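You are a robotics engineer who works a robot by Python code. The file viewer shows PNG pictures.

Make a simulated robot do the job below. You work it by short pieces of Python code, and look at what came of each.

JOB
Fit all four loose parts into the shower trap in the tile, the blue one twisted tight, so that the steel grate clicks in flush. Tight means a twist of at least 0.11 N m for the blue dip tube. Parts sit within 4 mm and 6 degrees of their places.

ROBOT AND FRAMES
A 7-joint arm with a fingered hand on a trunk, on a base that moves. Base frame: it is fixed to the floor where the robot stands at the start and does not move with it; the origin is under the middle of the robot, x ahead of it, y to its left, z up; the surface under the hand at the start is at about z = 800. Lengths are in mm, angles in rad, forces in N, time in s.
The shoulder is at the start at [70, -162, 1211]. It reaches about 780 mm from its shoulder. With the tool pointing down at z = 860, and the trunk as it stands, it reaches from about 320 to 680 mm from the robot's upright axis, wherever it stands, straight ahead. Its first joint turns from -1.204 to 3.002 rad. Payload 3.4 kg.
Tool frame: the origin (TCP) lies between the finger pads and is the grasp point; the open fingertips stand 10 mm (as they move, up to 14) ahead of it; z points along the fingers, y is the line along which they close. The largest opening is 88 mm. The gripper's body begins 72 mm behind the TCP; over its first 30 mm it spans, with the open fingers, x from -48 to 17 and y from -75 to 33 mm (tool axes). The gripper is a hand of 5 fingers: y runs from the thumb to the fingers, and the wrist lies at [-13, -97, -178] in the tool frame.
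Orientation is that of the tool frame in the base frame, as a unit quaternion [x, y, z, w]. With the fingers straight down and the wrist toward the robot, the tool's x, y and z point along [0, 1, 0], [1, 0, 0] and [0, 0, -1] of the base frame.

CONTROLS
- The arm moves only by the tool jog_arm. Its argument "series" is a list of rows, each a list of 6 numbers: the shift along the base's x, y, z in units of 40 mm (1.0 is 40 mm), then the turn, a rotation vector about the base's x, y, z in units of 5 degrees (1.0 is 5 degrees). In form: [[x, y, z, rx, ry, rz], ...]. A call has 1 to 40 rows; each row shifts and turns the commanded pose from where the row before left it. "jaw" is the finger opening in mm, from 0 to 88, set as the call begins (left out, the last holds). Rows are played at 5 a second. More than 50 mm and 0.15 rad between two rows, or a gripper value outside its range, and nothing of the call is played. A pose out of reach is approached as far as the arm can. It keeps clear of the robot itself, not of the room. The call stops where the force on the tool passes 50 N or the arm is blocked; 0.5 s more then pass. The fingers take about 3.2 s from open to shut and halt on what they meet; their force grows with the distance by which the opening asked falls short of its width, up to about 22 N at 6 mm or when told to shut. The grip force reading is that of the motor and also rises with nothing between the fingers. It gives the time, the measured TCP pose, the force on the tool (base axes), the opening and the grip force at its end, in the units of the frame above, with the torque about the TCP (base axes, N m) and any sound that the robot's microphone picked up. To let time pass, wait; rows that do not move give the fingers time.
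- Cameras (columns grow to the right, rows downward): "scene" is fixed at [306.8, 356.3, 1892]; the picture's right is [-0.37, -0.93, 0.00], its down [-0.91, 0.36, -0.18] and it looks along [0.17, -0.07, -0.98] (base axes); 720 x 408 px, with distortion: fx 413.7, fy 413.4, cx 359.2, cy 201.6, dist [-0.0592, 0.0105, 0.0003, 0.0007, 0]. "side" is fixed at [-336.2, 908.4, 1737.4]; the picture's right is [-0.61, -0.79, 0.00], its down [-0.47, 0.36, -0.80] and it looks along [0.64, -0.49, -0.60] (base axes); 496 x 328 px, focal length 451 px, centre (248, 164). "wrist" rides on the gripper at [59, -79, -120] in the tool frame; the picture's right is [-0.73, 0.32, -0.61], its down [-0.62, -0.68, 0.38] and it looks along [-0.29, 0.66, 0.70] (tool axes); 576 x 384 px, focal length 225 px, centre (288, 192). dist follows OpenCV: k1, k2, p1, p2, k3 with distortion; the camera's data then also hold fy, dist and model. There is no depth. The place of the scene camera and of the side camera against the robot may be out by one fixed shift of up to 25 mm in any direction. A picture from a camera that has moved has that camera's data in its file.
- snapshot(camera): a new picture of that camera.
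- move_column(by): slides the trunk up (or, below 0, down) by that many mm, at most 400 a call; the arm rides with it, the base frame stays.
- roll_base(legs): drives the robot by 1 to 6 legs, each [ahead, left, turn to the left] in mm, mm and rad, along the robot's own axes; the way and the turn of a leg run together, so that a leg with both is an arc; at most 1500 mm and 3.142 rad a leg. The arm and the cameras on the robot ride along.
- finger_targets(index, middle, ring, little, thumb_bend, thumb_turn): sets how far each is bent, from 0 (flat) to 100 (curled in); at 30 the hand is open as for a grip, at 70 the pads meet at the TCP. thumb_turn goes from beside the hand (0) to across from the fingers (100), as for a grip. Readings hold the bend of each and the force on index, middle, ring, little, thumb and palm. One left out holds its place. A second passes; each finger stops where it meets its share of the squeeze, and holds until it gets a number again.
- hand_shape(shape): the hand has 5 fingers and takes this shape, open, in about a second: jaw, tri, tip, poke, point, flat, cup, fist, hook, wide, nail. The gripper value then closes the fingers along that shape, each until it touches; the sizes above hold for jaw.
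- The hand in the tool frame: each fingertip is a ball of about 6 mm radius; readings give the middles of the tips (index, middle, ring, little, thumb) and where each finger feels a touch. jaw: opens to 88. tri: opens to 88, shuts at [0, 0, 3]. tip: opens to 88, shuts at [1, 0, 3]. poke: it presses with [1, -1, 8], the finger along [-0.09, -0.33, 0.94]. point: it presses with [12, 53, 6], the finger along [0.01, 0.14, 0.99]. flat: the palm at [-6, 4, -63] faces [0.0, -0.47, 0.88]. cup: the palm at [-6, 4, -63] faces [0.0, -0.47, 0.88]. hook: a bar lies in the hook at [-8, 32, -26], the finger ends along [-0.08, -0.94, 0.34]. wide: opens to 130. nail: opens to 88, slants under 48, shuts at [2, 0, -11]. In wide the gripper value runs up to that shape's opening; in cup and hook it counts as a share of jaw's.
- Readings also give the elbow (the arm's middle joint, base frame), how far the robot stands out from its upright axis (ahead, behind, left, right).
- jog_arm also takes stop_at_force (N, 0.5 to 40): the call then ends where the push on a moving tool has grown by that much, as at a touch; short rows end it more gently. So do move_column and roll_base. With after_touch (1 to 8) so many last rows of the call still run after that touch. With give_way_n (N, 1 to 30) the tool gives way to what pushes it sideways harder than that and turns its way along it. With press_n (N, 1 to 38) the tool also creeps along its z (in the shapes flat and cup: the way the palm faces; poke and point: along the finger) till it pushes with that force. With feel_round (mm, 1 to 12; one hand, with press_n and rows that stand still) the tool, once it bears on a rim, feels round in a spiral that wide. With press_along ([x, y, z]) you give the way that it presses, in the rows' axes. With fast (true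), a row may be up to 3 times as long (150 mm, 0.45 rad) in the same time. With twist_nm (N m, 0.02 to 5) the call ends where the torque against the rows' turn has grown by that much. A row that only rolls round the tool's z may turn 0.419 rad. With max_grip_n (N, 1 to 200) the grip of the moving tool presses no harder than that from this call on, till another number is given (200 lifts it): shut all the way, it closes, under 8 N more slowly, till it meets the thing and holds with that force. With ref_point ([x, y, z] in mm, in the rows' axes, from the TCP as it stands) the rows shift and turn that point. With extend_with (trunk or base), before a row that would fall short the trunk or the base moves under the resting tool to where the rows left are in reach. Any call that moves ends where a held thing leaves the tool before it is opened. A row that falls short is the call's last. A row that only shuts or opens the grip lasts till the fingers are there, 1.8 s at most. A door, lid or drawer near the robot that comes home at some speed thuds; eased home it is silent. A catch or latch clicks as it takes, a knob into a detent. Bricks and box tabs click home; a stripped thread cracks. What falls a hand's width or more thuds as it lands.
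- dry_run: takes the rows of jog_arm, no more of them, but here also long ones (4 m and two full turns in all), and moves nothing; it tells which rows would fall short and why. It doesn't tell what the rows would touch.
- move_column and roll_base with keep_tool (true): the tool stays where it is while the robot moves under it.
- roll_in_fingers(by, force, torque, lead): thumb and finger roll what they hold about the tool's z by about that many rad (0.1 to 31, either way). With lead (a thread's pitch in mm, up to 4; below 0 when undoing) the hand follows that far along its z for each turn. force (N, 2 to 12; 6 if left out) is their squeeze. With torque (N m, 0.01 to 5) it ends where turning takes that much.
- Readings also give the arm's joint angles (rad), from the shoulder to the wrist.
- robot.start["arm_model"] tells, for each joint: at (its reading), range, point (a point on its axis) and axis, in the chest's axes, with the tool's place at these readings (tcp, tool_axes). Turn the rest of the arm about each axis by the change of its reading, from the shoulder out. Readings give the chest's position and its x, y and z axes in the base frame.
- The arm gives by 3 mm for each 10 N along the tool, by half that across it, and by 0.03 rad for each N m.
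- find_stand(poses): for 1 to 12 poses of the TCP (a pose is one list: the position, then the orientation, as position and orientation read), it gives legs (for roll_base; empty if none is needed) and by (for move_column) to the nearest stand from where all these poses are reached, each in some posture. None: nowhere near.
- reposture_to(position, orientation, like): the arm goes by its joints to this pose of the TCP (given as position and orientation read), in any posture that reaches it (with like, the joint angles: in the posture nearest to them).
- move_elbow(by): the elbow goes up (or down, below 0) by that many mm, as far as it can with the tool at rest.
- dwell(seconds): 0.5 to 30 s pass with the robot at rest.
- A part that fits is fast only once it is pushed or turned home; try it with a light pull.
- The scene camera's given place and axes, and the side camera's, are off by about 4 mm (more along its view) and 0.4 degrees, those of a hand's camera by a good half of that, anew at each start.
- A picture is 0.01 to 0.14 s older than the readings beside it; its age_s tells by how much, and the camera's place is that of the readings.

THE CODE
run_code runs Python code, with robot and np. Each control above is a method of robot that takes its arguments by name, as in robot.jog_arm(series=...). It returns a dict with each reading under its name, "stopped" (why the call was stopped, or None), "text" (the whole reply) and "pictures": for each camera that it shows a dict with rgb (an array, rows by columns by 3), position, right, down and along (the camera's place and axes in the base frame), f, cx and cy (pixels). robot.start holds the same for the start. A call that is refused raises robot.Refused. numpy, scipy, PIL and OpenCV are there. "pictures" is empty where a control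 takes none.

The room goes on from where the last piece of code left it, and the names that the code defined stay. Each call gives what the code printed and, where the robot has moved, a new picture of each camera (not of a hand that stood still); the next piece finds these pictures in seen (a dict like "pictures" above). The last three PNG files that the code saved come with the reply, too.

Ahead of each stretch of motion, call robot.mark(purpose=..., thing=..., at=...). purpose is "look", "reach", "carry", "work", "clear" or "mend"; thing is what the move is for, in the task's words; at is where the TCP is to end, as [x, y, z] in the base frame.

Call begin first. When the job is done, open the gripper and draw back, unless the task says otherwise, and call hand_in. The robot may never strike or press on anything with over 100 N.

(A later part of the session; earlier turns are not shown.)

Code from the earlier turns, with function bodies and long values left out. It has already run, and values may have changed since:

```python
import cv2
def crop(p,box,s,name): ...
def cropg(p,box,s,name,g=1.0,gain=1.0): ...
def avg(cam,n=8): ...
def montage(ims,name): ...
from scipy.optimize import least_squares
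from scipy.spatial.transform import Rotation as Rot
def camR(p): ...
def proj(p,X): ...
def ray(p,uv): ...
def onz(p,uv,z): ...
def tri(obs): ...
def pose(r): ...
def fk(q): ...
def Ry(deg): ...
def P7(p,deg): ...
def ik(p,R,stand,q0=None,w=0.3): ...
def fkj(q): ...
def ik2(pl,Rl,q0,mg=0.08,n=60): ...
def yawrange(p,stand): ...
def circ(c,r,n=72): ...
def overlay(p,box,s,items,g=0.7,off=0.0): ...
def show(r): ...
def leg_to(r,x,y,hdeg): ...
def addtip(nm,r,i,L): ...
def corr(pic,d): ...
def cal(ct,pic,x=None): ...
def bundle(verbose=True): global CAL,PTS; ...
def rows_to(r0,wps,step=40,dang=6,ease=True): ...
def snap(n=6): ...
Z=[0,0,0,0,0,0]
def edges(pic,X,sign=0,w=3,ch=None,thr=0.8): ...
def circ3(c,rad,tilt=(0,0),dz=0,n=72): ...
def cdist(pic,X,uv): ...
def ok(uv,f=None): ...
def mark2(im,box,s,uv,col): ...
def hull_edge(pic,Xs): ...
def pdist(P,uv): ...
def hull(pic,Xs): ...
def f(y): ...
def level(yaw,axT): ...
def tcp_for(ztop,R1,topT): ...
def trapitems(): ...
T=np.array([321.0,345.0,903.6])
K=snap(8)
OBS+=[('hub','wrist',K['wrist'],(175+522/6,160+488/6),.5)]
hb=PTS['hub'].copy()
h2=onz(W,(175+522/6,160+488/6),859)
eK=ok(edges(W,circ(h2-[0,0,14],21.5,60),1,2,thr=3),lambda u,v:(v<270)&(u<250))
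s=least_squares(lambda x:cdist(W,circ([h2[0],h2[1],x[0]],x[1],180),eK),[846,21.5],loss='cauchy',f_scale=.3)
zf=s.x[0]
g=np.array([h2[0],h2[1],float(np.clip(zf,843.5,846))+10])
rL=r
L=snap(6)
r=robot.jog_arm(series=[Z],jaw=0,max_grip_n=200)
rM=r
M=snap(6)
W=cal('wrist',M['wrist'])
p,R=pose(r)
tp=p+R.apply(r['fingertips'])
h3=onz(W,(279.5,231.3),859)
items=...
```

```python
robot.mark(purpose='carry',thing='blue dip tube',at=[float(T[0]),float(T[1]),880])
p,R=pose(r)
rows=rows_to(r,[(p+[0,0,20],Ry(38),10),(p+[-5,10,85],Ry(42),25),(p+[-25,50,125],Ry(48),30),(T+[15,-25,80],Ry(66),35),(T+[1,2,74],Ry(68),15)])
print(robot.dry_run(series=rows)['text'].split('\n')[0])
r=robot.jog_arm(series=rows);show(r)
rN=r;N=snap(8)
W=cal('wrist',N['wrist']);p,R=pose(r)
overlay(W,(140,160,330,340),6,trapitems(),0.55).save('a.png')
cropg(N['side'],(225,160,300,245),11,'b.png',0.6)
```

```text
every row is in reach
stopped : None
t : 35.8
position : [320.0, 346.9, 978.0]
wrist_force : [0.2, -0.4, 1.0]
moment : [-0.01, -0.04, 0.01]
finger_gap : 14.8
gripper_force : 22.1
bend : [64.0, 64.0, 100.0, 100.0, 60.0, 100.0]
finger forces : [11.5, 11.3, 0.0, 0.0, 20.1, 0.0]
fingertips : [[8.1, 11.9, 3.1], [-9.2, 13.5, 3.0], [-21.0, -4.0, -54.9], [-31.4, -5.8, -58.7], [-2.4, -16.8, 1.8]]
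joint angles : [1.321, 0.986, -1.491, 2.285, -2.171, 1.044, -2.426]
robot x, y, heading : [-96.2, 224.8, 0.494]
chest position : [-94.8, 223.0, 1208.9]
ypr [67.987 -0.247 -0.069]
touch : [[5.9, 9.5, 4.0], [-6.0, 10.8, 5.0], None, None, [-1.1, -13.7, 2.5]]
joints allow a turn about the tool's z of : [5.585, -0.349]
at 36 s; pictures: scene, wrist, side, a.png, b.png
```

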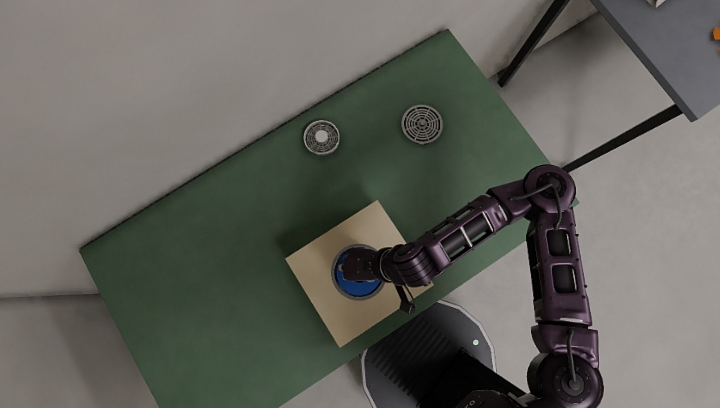

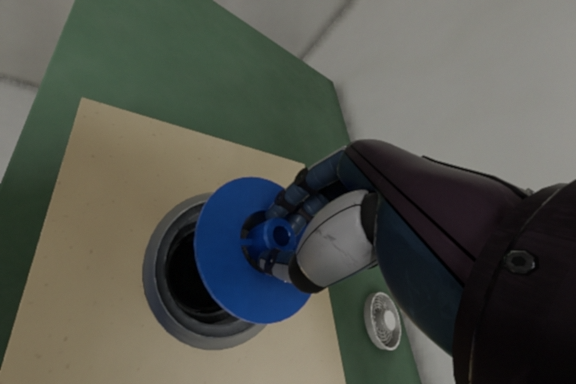

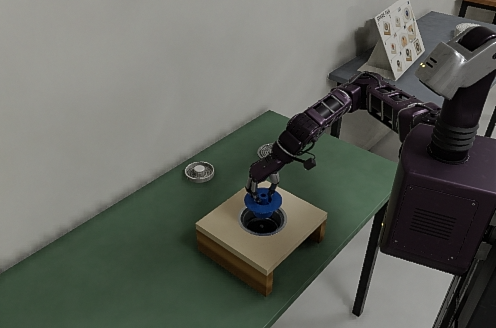

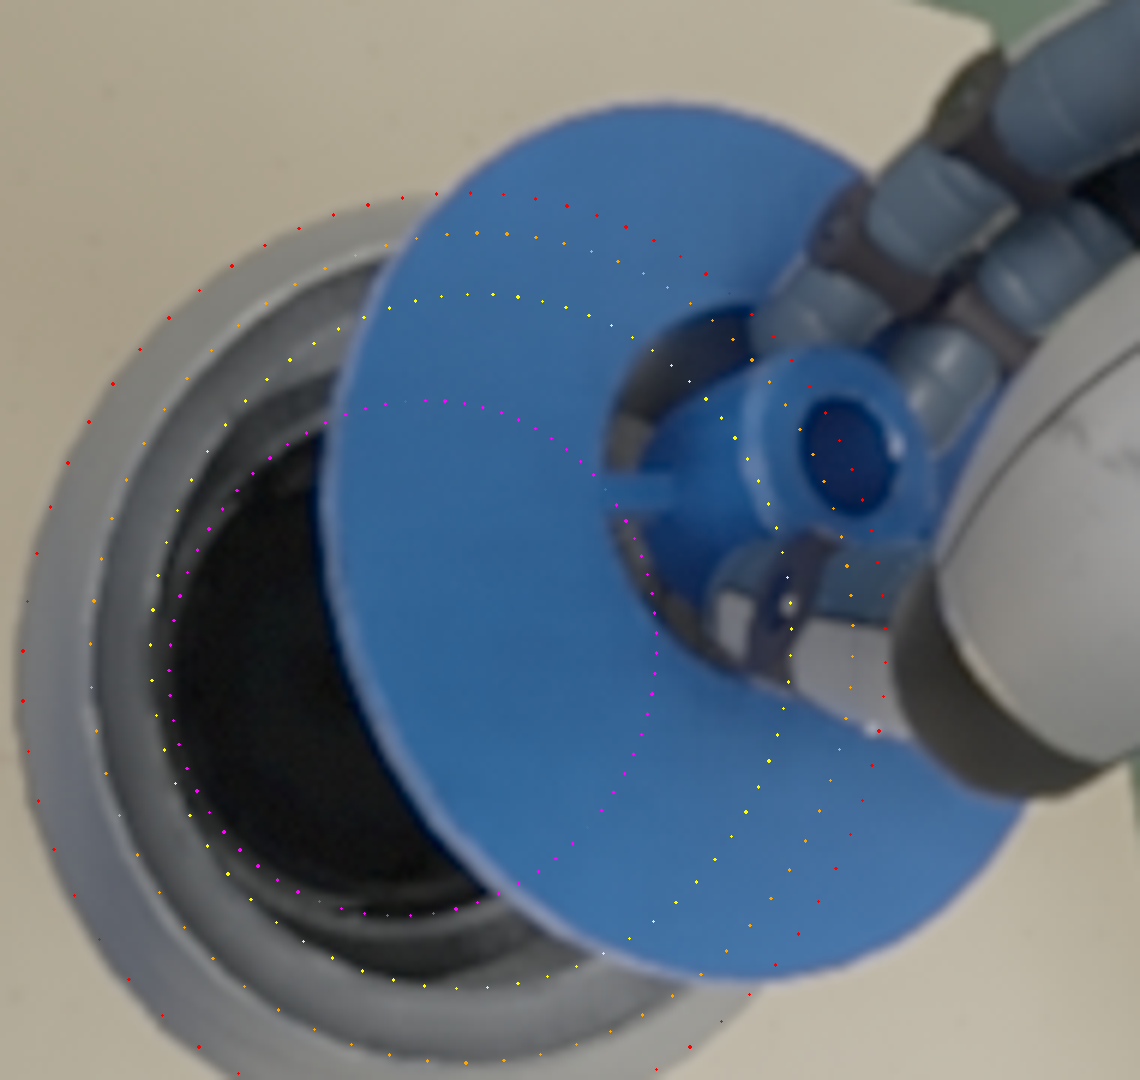

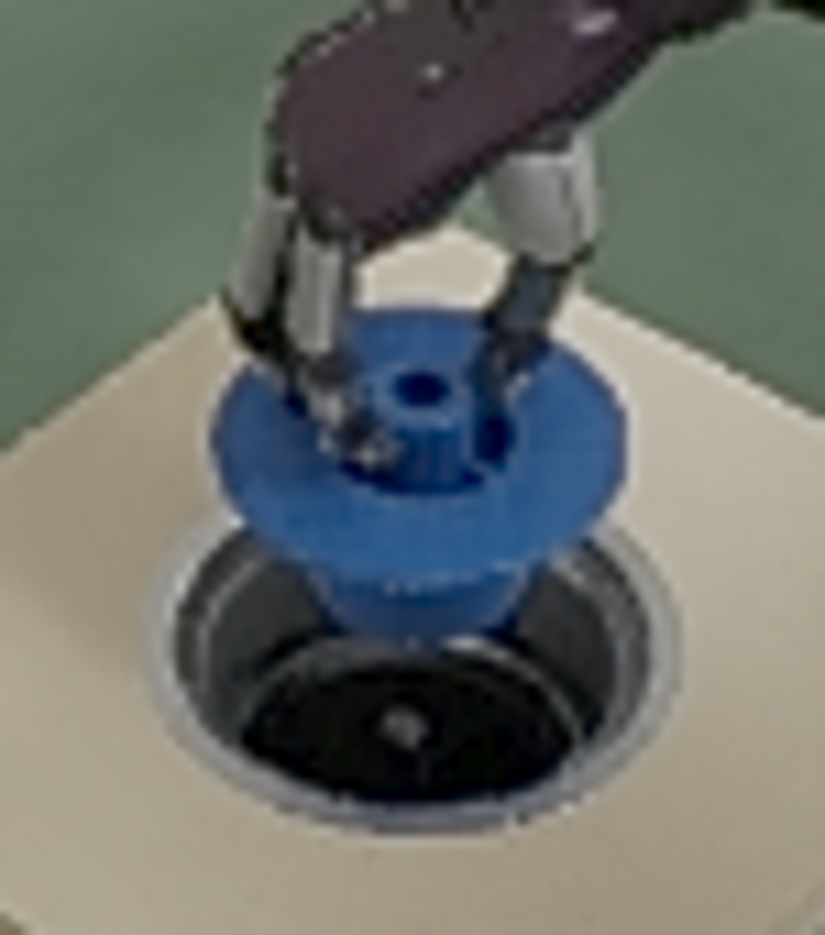

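```python
def tube_edges(W,x,geo,held):
    rf,hf,rh=geo
    e1=ok(edges(W,circ3(x[:3],rf,x[3:],hf,120),-1,4,ch=[-.5,-.5,1],thr=4),lambda u,v:((u<280)&(v<200))|(u<240)|((v>305)&(u<300)))
    e2=ok(edges(W,circ3(x[:3],rh,x[3:],0,30),1,3,ch=[0,.5,.5],thr=3))
    return e1,e2
WK=cal('wrist',K['wrist']);WLL=cal('wrist',L['wrist']);WM=cal('wrist',M['wrist']);WN=cal('wrist',N['wrist'])
geo=np.array([50,-13,6.5])
for it in range(3):
    eK=tube_edges(WK,np.r_[h2,0,0],geo,0);eL=tube_edges(WLL,np.r_[h3,0,0],geo,0)
    eK=(eK[0][~((eK[0][:,0]>280))],eK[1]);eL=(eL[0][~((eL[0][:,0]>292))],eL[1])
    def f(y):
        return np.r_[cdist(WK,circ3(y[:3],49.5,(0,0),y[6],180),eK[0]),cdist(WK,circ3(y[:3],y[7],(0,0),0,90),eK[1]),cdist(WLL,circ3(y[3:6],49.5,(0,0),y[6],180),eL[0]),cdist(WLL,circ3(y[3:6],y[7],(0,0),0,90),eL[1])]
    s=least_squares(f,np.r_[h2,h3,geo[1:]],loss='cauchy',f_scale=.4);h2=s.x[:3];h3=s.x[3:6];geo=np.r_[49.5,s.x[6:]]
print(s.x,np.median(abs(s.fun)))
def fit_tube(W,x0):
    x=x0.copy()
    for it in range(4):
        e1,e2=tube_edges(W,x,geo,1)
        s=least_squares(lambda x:np.r_[cdist(W,circ3(x[:3],geo[0],x[3:],geo[1],180),e1),cdist(W,circ3(x[:3],geo[2],x[3:],0,90),e2)],x,loss='cauchy',f_scale=.5,x_scale=[1,1,1,.02,.02]);x=s.x
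    return x,np.median(abs(s.fun)),e1,e2
def intool(x,r_):
    p,R=pose(r_);return R.inv().apply(x[:3]-p),R.inv().apply(Rot.from_rotvec([x[3],x[4],0]).apply([0,0,-1]))
for nm,W_,r_,uv in [('L',WLL,rL,(279.5,231.3)),('M',WM,rM,(280,235)),('N',WN,rN,(281.4,236))]:
    x,m,e1,e2=fit_tube(W_,np.r_[onz(W_,uv,r_['position'][2]+4.5),0,0]);print(nm,x,m,*intool(x,r_))
xN=x
def fit_trap(W,w=3,z=None):
    e=ok(edges(W,circ(T,65,120),1,w,ch=[1,0,-1],thr=2))
    bl=W['rgb'][...,2]-W['rgb'][...,0]>25;bl=cv2.dilate(bl.astype(np.uint8),np.ones((7,7)))
    e=e[bl[e[:,1].astype(int).clip(0,383),e[:,0].astype(int)]==0]
    s=least_squares(lambda x:cdist(W,circ(x,65,180),e),T,loss='cauchy',f_scale=.3)
    s2=least_squares(lambda x:cdist(W,circ([x[0],x[1],T[2]],65,180),e),T[:2],loss='cauchy',f_scale=.3)
    print('trap',s.x,s2.x,len(e),np.median(abs(s.fun)));return s.x
TN=fit_trap(WN)
def tubeitems(x):return [(circ3(x[:3],geo[0],x[3:],geo[1]),'yellow'),(circ3(x[:3],geo[2],x[3:],0,20),'red'),(circ3(x[:3],21.5,x[3:],geo[1]-1,40),'lime')]
box=(140,160,330,355)
im=overlay(WN,box,5,tubeitems(x)+[(circ(TN,65),'red')],0.55)
montage([im,overlay(cal('side',N['side']),(225,160,300,245),9,tubeitems(x)+[(circ(TN,65),'red'),(circ3(x[:3],25,x[3:],-57,40),'lime')],0.6)],'a.png')
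```

```text
[444.473 100.297 859.73  442.929  98.685 859.267 -14.838   6.522] 0.19546760452656117
L [442.924  98.563 859.168   0.005  -0.015] 0.11113262200996604 [ 1.614 -1.147 -3.657] [-0.01   0.017  1.   ]
M [441.896  96.145 859.808   0.      0.002] 0.11730584505564001 [ 0.317 -3.582 -3.997] [-0.004  0.001  1.   ]
N [319.95  346.116 982.038   0.001  -0.018] 0.22452251995699254 [-0.252 -0.728 -4.041] [-0.015  0.003  1.   ]
trap [320.422 344.115 904.859] [320.549 344.116] 64 0.06690995334788268
at 36 s; pictures: a.png
```

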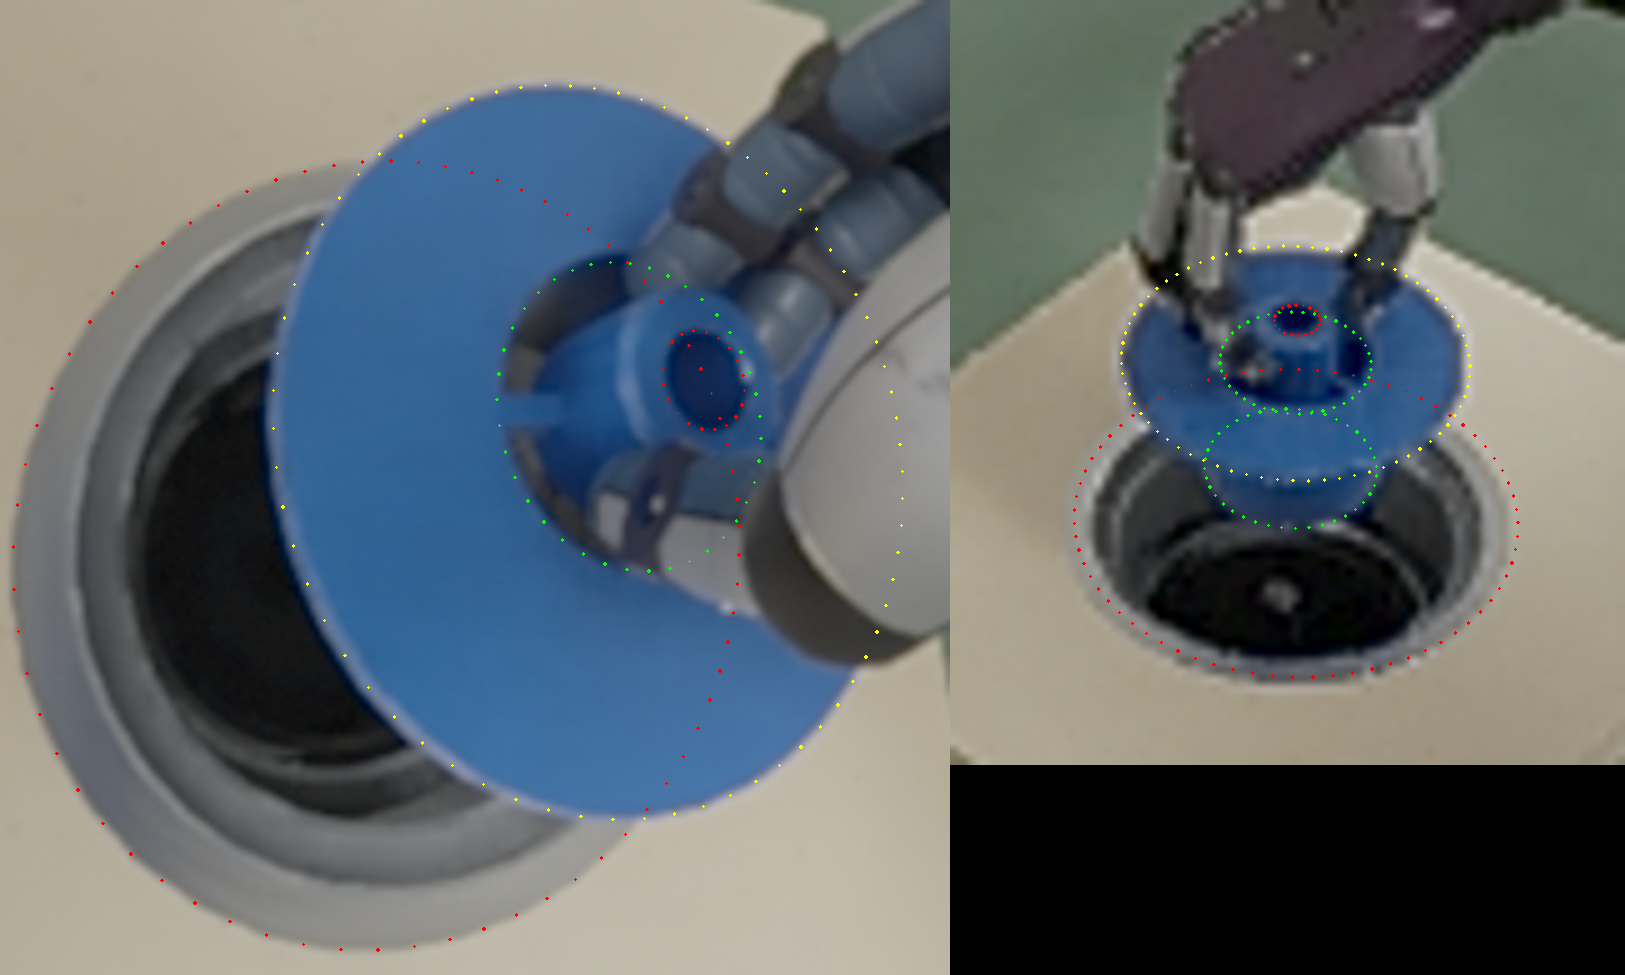

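```python
def rel(d,n=1,rv=(0,0,0)):return [[float(v) for v in np.r_[np.array(d)/40/n,np.array(rv)/5/n]]]*n
r=robot.jog_arm(series=rel([0.3,-2,-45],3)+rel([0,0,-16],2));show(r)
rO=r;O=snap(8)
W=cal('wrist',O['wrist']);p,R=pose(r)
x,m,e1,e2=fit_tube(W,np.r_[p+R.apply([-.3,-.7,-4]),0,0]);print(x,m,*intool(x,r))
TN=fit_trap(W,5)
overlay(W,(160,140,350,365),5,tubeitems(x)+[(circ(TN,65),'red')],0.55).save('a.png')
```

```text
stopped : None
t : 37.3
position : [320.9, 344.9, 916.8]
wrist_force : [-0.3, 0.1, 0.0]
moment : [0.02, 0.0, -0.01]
finger_gap : 14.1
gripper_force : 22.4
bend : [64.0, 63.0, 100.0, 100.0, 60.0, 100.0]
finger forces : [13.4, 14.3, 0.0, 0.0, 21.5, 0.1]
fingertips : [[8.1, 11.9, 3.1], [-4.7, 12.8, 3.0], [-21.0, -4.0, -54.9], [-31.4, -5.8, -58.7], [-1.4, -17.0, 3.0]]
joint angles : [1.194, 0.974, -1.578, 2.22, -2.365, 0.925, -2.396]
robot x, y, heading : [-96.2, 224.8, 0.494]
chest position : [-94.8, 222.6, 1209.3]
ypr [67.986 -0.337  0.066]
touch : [[7.0, 10.2, 3.0], [-2.6, 11.2, 3.8], None, None, [-1.8, -14.0, 2.0]]
joints allow a turn about the tool's z of : [0.524, -0.349]
[318.637 342.288 922.157  -0.001   0.001] 0.1942641277231917 [ 1.125 -3.238 -5.375] [-0.001 -0.007  1.   ]
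trap [320.64  343.865 905.462] [320.941 343.938] 97 0.1284546436662677
at 37 s; pictures: scene, wrist, side, a.png
```

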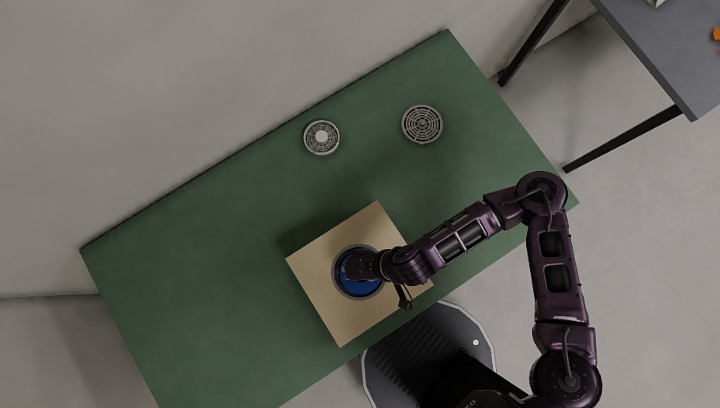

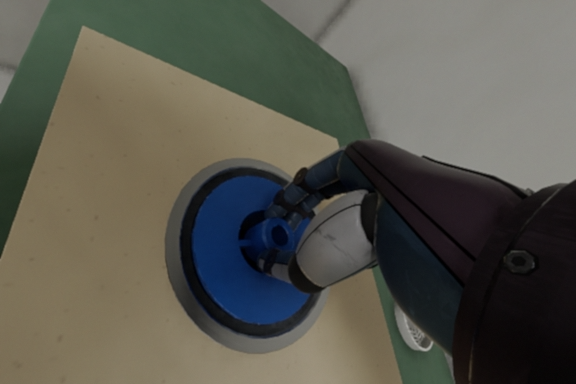

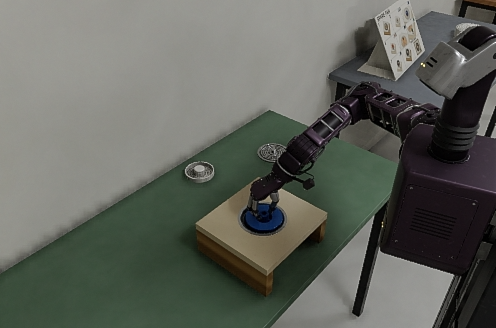

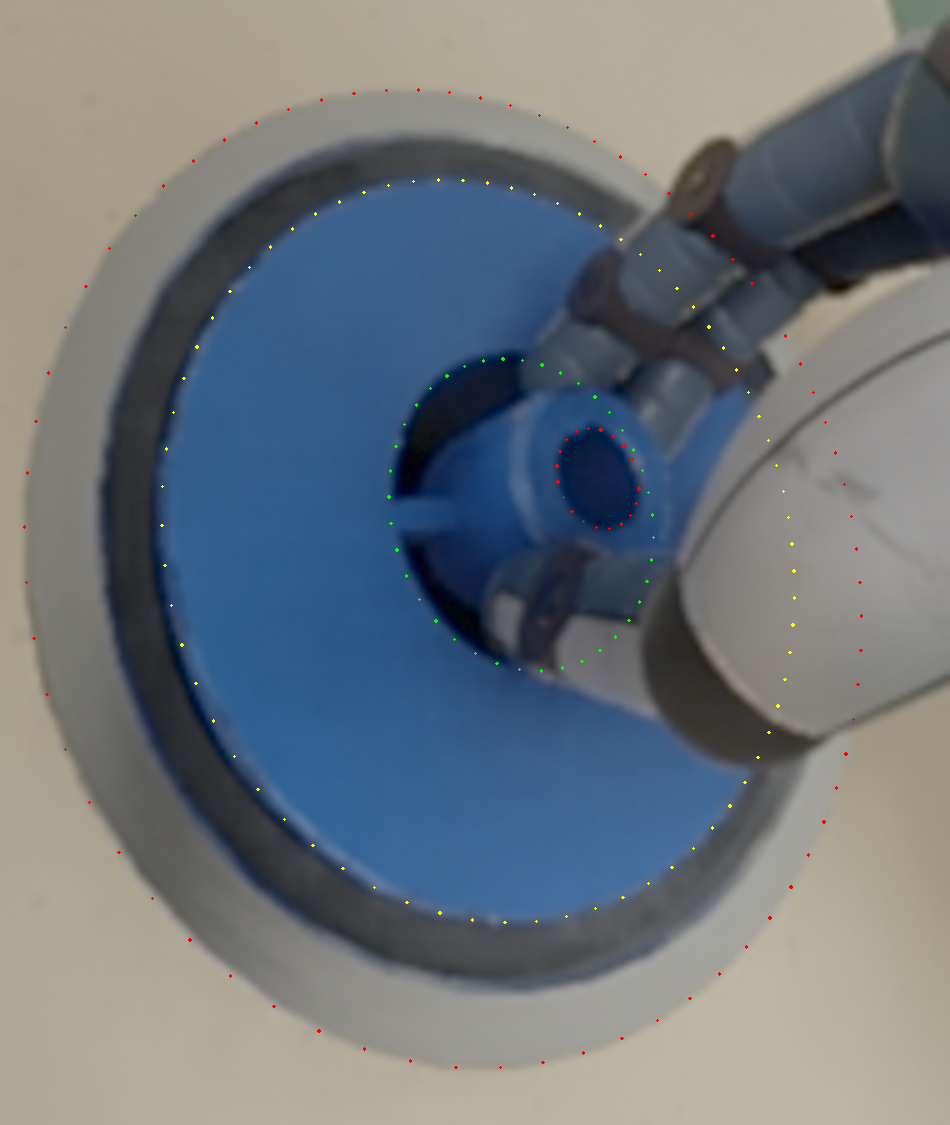

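```python
r=robot.jog_arm(series=rel([1.4,1.2,-3],1)+rel([0,0,-42],10),stop_at_force=4);show(r)
def looktube(r,name='a.png'):
    Pp=snap(8);W=cal('wrist',Pp['wrist']);p,R=pose(r)
    TN=fit_trap(W,7)
    x=np.r_[p+R.apply([0,-2,-4]),0,0]
    overlay(W,(170,110,400,380),4,tubeitems(x)+[(circ(TN,65),'red')],0.5).save(name)
    return Pp
rP=r;Pp=looktube(r)
cropg(Pp['side'],(225,170,300,245),11,'b.png',0.6)
```

```text
stopped : stopped in row 11: the force on the tool changed by as much as was asked; the commanded pose now lies on the row's line, as far along as the tool got
t : 40.0
position : [323.7, 345.5, 879.5]
wrist_force : [1.4, -0.3, 0.7]
moment : [0.0, -0.04, 0.0]
finger_gap : 14.4
gripper_force : 21.8
bend : [64.0, 65.0, 100.0, 100.0, 59.0, 100.0]
finger forces : [12.5, 8.3, 0.1, 0.1, 20.2, 0.1]
fingertips : [[8.1, 11.9, 3.1], [-8.0, 12.0, 3.1], [-21.0, -4.0, -54.9], [-31.5, -4.7, -59.6], [3.5, -17.2, 2.3]]
joint angles : [1.107, 0.944, -1.597, 2.138, -2.457, 0.857, -2.395]
robot x, y, heading : [-96.2, 224.8, 0.494]
chest position : [-94.8, 222.7, 1209.2]
ypr [67.986 -0.45   0.087]
touch : [[5.6, 9.6, 2.9], [-6.0, 9.2, 5.1], None, None, [2.1, -14.1, 2.3]]
joints allow a turn about the tool's z of : [0.698, -0.349]
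stopped in row 11 : the force on the tool changed by as much as was asked; the commanded pose now lies on the row's line, as far along as the tool got
trap [321.113 343.7   903.558] [321.106 343.69 ] 95 0.1430973682786481
at 40 s; pictures: scene, wrist, side, a.png, b.png
```

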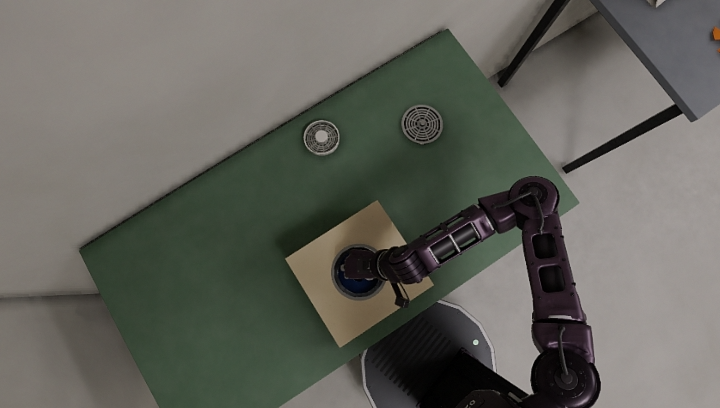

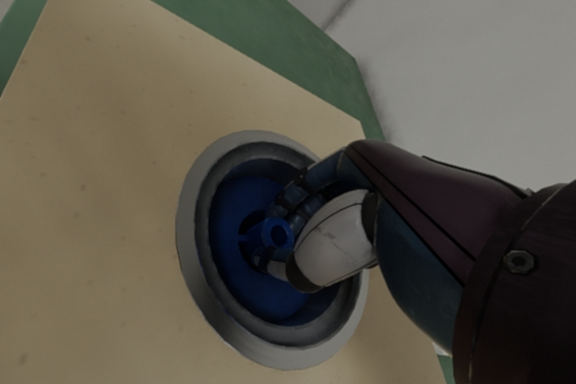

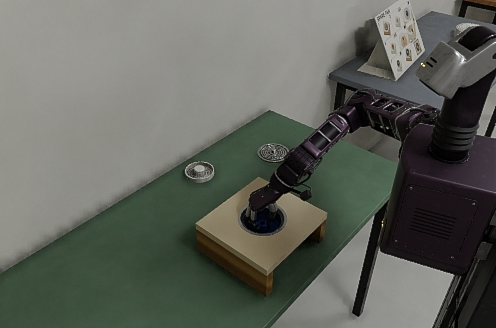

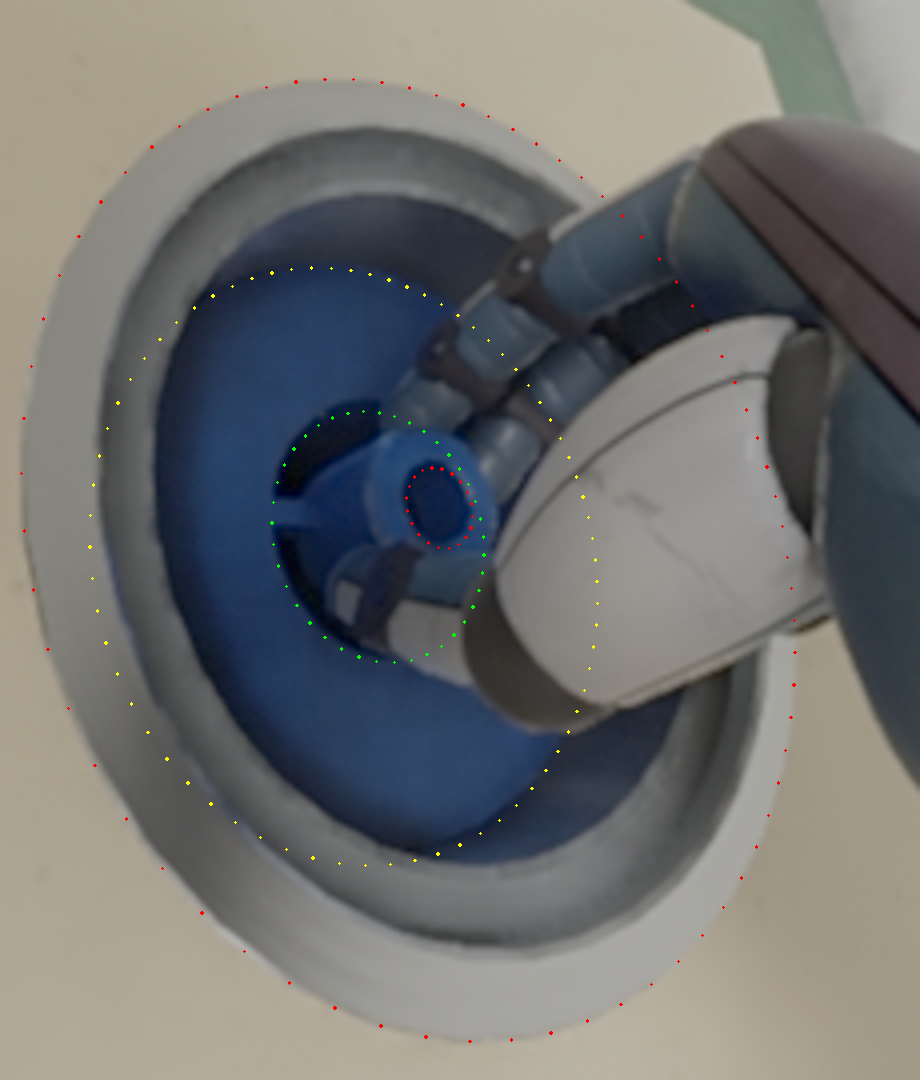

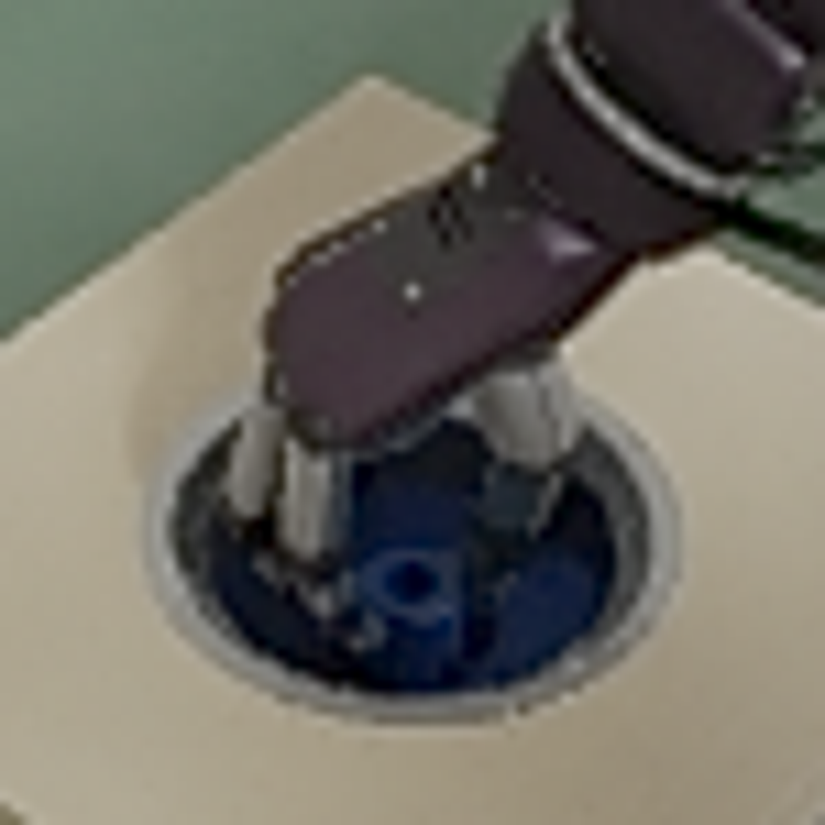

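```python
robot.mark(purpose='work',thing='blue dip tube',at=[float(v) for v in r['position']])
r=robot.jog_arm(series=rel([0,0,0],30,(0,0,-90)),ref_point=[-1.5,-1.8,0],press_n=5,twist_nm=0.17);print(r['text']);show(r)
rQ=r;Q=looktube(r)
cropg(Q['scene'],(320,232,400,312),11,'b.png',0.6)
```

```text
t: 46.4
position: [324.2, 342.7, 877.5]
orientation: [0.83, 0.558, 0.002, 0.004]
wrist_force: [0.3, 1.9, 4.7]
moment: [-0.04, -0.06, 0.02]
finger_gap: 14.3
gripper_force: 22.5
shape: tri
bend: [64.0, 64.0, 100.0, 100.0, 59.0, 100.0]
finger forces: [15.9, 13.8, 0.1, 0.0, 22.7, 0.0]
fingertips: [[9.7, 10.7, 2.6], [-5.5, 12.1, 3.1], [-21.0, -4.0, -54.9], [-31.5, -4.7, -59.6], [1.4, -17.5, 2.2]]
touch: [[6.7, 10.5, 3.4], [-3.6, 9.1, 6.8], -, -, [0.9, -14.3, 2.2]]
joint angles: [1.733, 0.232, -2.377, 2.037, -2.061, 1.431, -0.314]
elbow: [335.9, 216.6, 1237.9]
joints allow a turn about the tool's z of: [4.014, -1.92]
trunk travel left (down, up): [-695.0, 245.0]
robot x, y, heading: [-96.2, 224.8, 0.494]
stands out: [462.0, 261.0, 261.0, 281.0]
chest position: [-95.0, 224.6, 1209.5]
chest axes: [[0.8802, 0.4746, -0.0005], [-0.4746, 0.8802, 0.0003], [0.0006, -0.0001, 1.0]]
stopped : None
t : 46.4
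position : [324.2, 342.7, 877.5]
wrist_force : [0.3, 1.9, 4.7]
moment : [-0.04, -0.06, 0.02]
finger_gap : 14.3
gripper_force : 22.5
bend : [64.0, 64.0, 100.0, 100.0, 59.0, 100.0]
finger forces : [15.9, 13.8, 0.1, 0.0, 22.7, 0.0]
fingertips : [[9.7, 10.7, 2.6], [-5.5, 12.1, 3.1], [-21.0, -4.0, -54.9], [-31.5, -4.7, -59.6], [1.4, -17.5, 2.2]]
joint angles : [1.733, 0.232, -2.377, 2.037, -2.061, 1.431, -0.314]
robot x, y, heading : [-96.2, 224.8, 0.494]
chest position : [-95.0, 224.6, 1209.5]
ypr [-22.175  -0.508  -0.066]
touch : [[6.7, 10.5, 3.4], [-3.6, 9.1, 6.8], None, None, [0.9, -14.3, 2.2]]
joints allow a turn about the tool's z of : [4.014, -1.92]
trap [323.103 346.816 902.698] [323.158 347.092] 87 0.14719839636053786
at 46 s; pictures: scene, wrist, side, a.png, b.png
```

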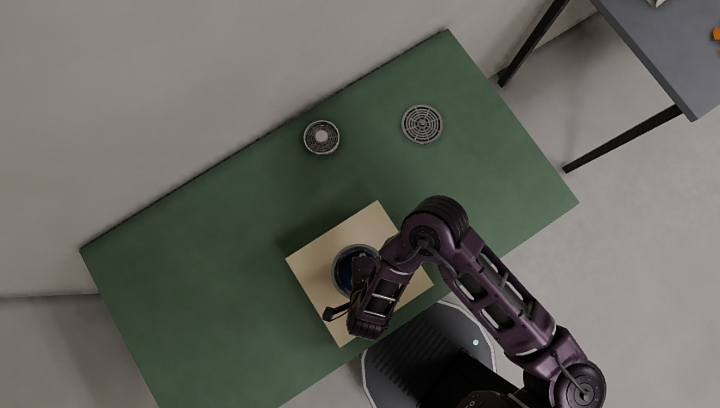

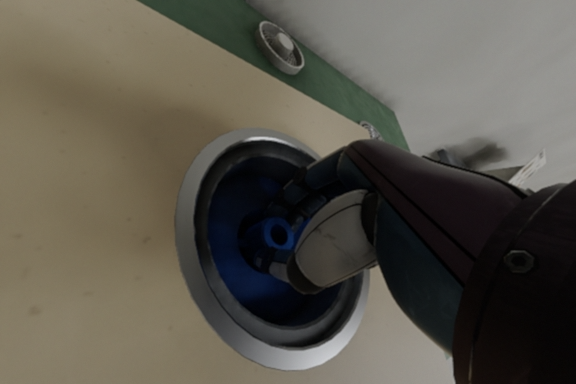

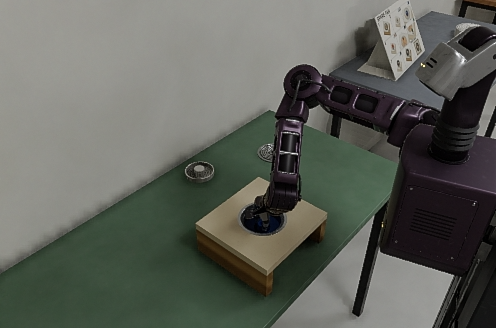

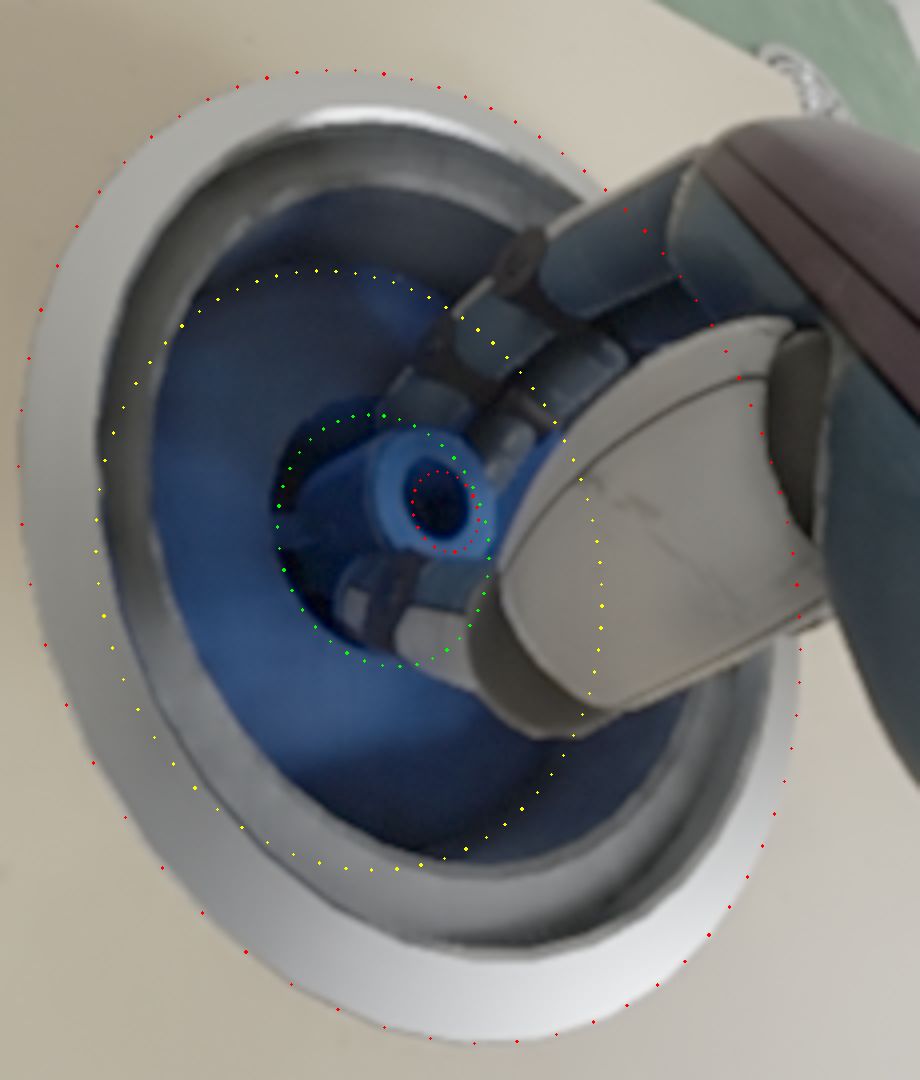

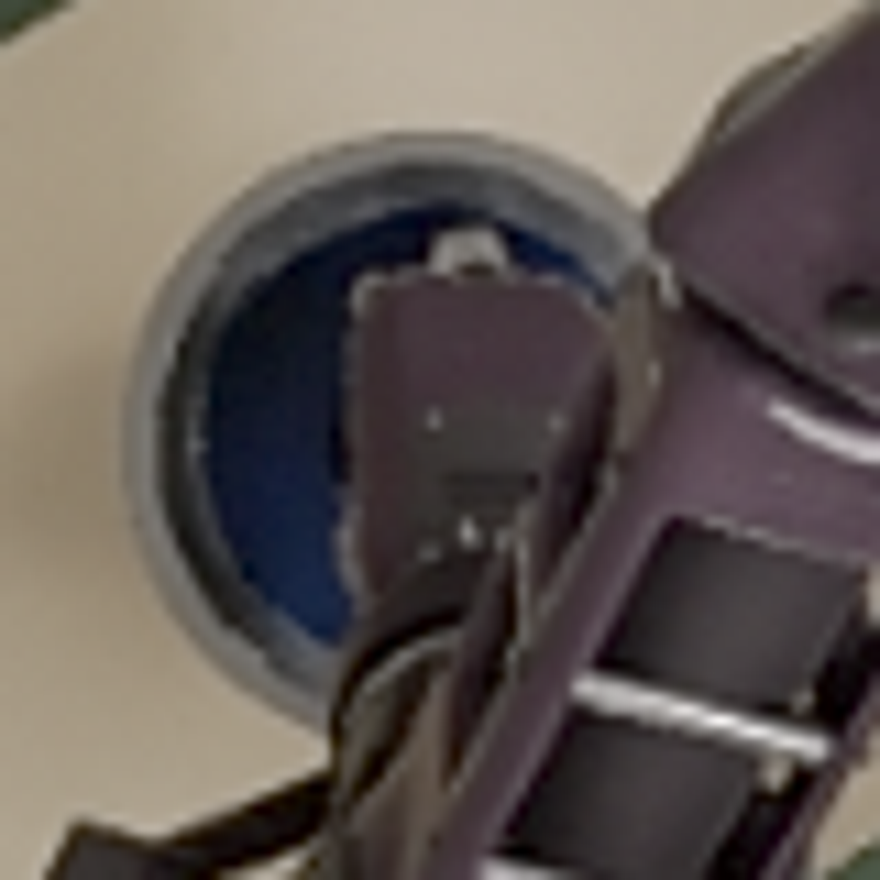

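```python
def hubheight(Pp,uv,w=7):
    W=cal('wrist',Pp['wrist']);TN=fit_trap(W,w)
    h=onz(W,uv,TN[2]-20)
    for it in range(3):
        e2=ok(edges(W,circ(h,6.5,40),1,2.5,ch=[0,.5,.5],thr=2))
        s=least_squares(lambda x:cdist(W,circ([x[0],x[1],h[2]],x[2],90),e2),[h[0],h[1],6.5],loss='cauchy',f_scale=.4);h=np.r_[s.x[:2],h[2]]
    uv=proj(W,h)[0]
    s=least_squares(lambda z:proj(W,[TN[0],TN[1],z[0]])[0]-uv,[880.])
    print('hub px',uv,'depth',TN[2]-s.x[0],'res',s.fun);return TN
hubheight(Pp,(280,235.2));hubheight(Q,(279.3,234.5))
for a in (60,90,120,180):
    print(a,robot.dry_run(series=rel([0,0,0],a//5,(0,0,-a)))['text'].split('\n')[0])
montage([cropg(Pp['wrist'],(225,195,305,285),8,None,0.4),cropg(Q['wrist'],(225,195,305,285),8,None,0.4)],'a.png')
```

```text
trap [321.113 343.7   903.558] [321.106 343.69 ] 95 0.1430973682786481
hub px [279.225 235.461] depth 18.52499366071845 res [0.01  0.024]
trap [323.103 346.816 902.698] [323.158 347.092] 87 0.14719839636053786
hub px [279.275 234.741] depth 19.191476369304837 res [-0.042 -0.095]
60 every row is in reach
90 every row is in reach
120 every row is in reach
180 every row is in reach
at 46 s; pictures: scene, wrist, side, a.png
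```

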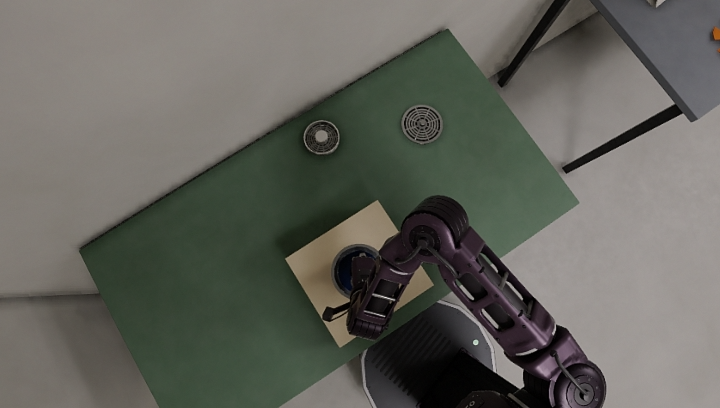

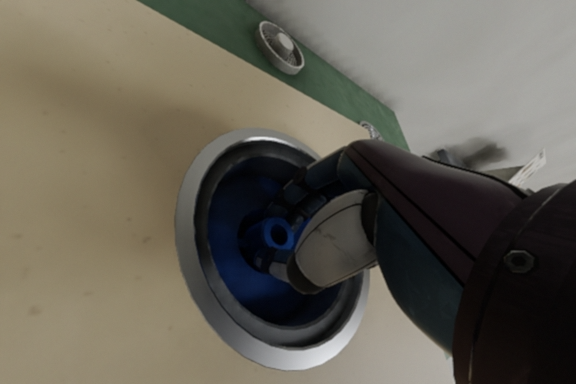

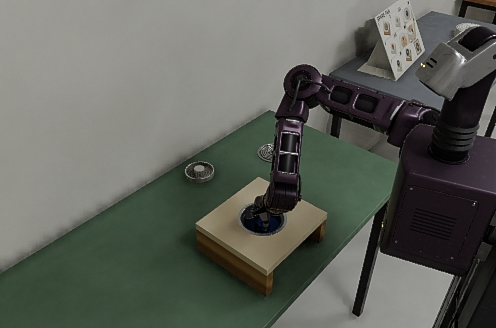

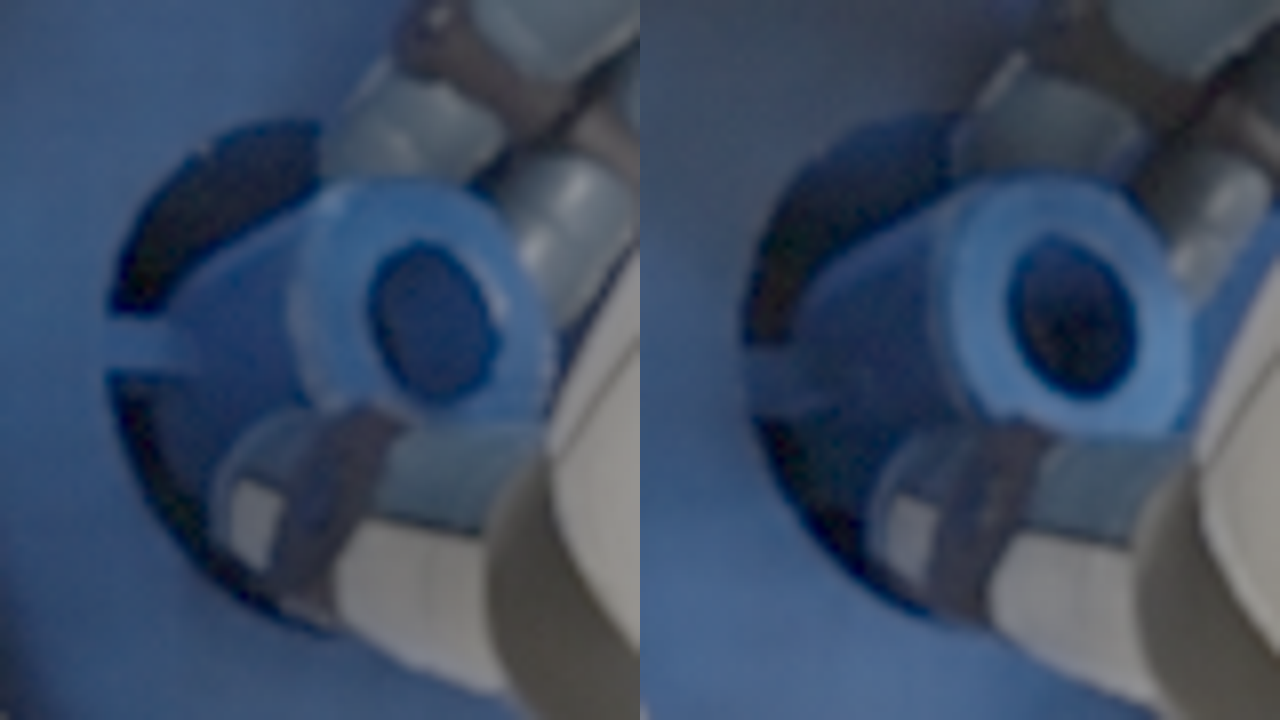

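```python
r=robot.jog_arm(series=rel([0,0.8,0],6,(0,0,-18))+rel([0,0,0],24,(0,0,-72)),ref_point=[-1.2,3.0,0],press_n=5,twist_nm=0.15);print(r['text']);show(r)
rQ2=r;Q2=looktube(r)
hubheight(Q2,(279.3,234.5))
montage([cropg(Q['wrist'],(225,195,305,285),8,None,0.4),cropg(Q2['wrist'],(225,195,305,285),8,None,0.4)],'b.png')
```

```text
t: 53.6
position: [321.5, 344.1, 876.9]
orientation: [0.982, -0.188, 0.0, 0.003]
wrist_force: [2.9, -0.2, 5.4]
moment: [-0.1, 0.05, 0.18]
finger_gap: 13.7
gripper_force: 22.4
shape: tri
bend: [65.0, 63.0, 100.0, 100.0, 60.0, 100.0]
finger forces: [14.0, 11.7, 0.0, 0.0, 22.5, 0.1]
fingertips: [[9.8, 11.4, 3.4], [-5.7, 13.7, 3.3], [-21.0, -4.0, -54.9], [-31.5, -4.7, -59.6], [-1.4, -17.3, 1.8]]
touch: [[7.4, 9.0, 3.0], [-3.4, 8.7, 6.4], -, -, [-0.9, -14.2, 2.0]]
joint angles: [1.693, 0.133, -2.382, 1.422, -1.011, 1.433, 0.304]
elbow: [324.4, 241.8, 1223.6]
joints allow a turn about the tool's z of: [2.443, -3.491]
trunk travel left (down, up): [-695.0, 245.0]
robot x, y, heading: [-96.2, 224.8, 0.494]
stands out: [555.0, 261.0, 261.0, 261.0]
chest position: [-94.1, 222.7, 1209.0]
chest axes: [[0.8802, 0.4746, -0.0009], [-0.4746, 0.8802, 0.0012], [0.0014, -0.0007, 1.0]]
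stopped : None
t : 53.6
position : [321.5, 344.1, 876.9]
wrist_force : [2.9, -0.2, 5.4]
moment : [-0.1, 0.05, 0.18]
finger_gap : 13.7
gripper_force : 22.4
bend : [65.0, 63.0, 100.0, 100.0, 60.0, 100.0]
finger forces : [14.0, 11.7, 0.0, 0.0, 22.5, 0.1]
fingertips : [[9.8, 11.4, 3.4], [-5.7, 13.7, 3.3], [-21.0, -4.0, -54.9], [-31.5, -4.7, -59.6], [-1.4, -17.3, 1.8]]
joint angles : [1.693, 0.133, -2.382, 1.422, -1.011, 1.433, 0.304]
robot x, y, heading : [-96.2, 224.8, 0.494]
chest position : [-94.1, 222.7, 1209.0]
ypr [-111.676   -0.338    0.065]
touch : [[7.4, 9.0, 3.0], [-3.4, 8.7, 6.4], None, None, [-0.9, -14.2, 2.0]]
joints allow a turn about the tool's z of : [2.443, -3.491]
trap [325.167 346.168 904.458] [324.429 345.078] 61 0.13463121802246927
trap [325.167 346.168 904.458] [324.429 345.078] 61 0.13463121802246927
hub px [280.123 235.366] depth 19.999203764236768 res [-0.18  -0.409]
at 54 s; pictures: scene, wrist, side, a.png, b.png
```

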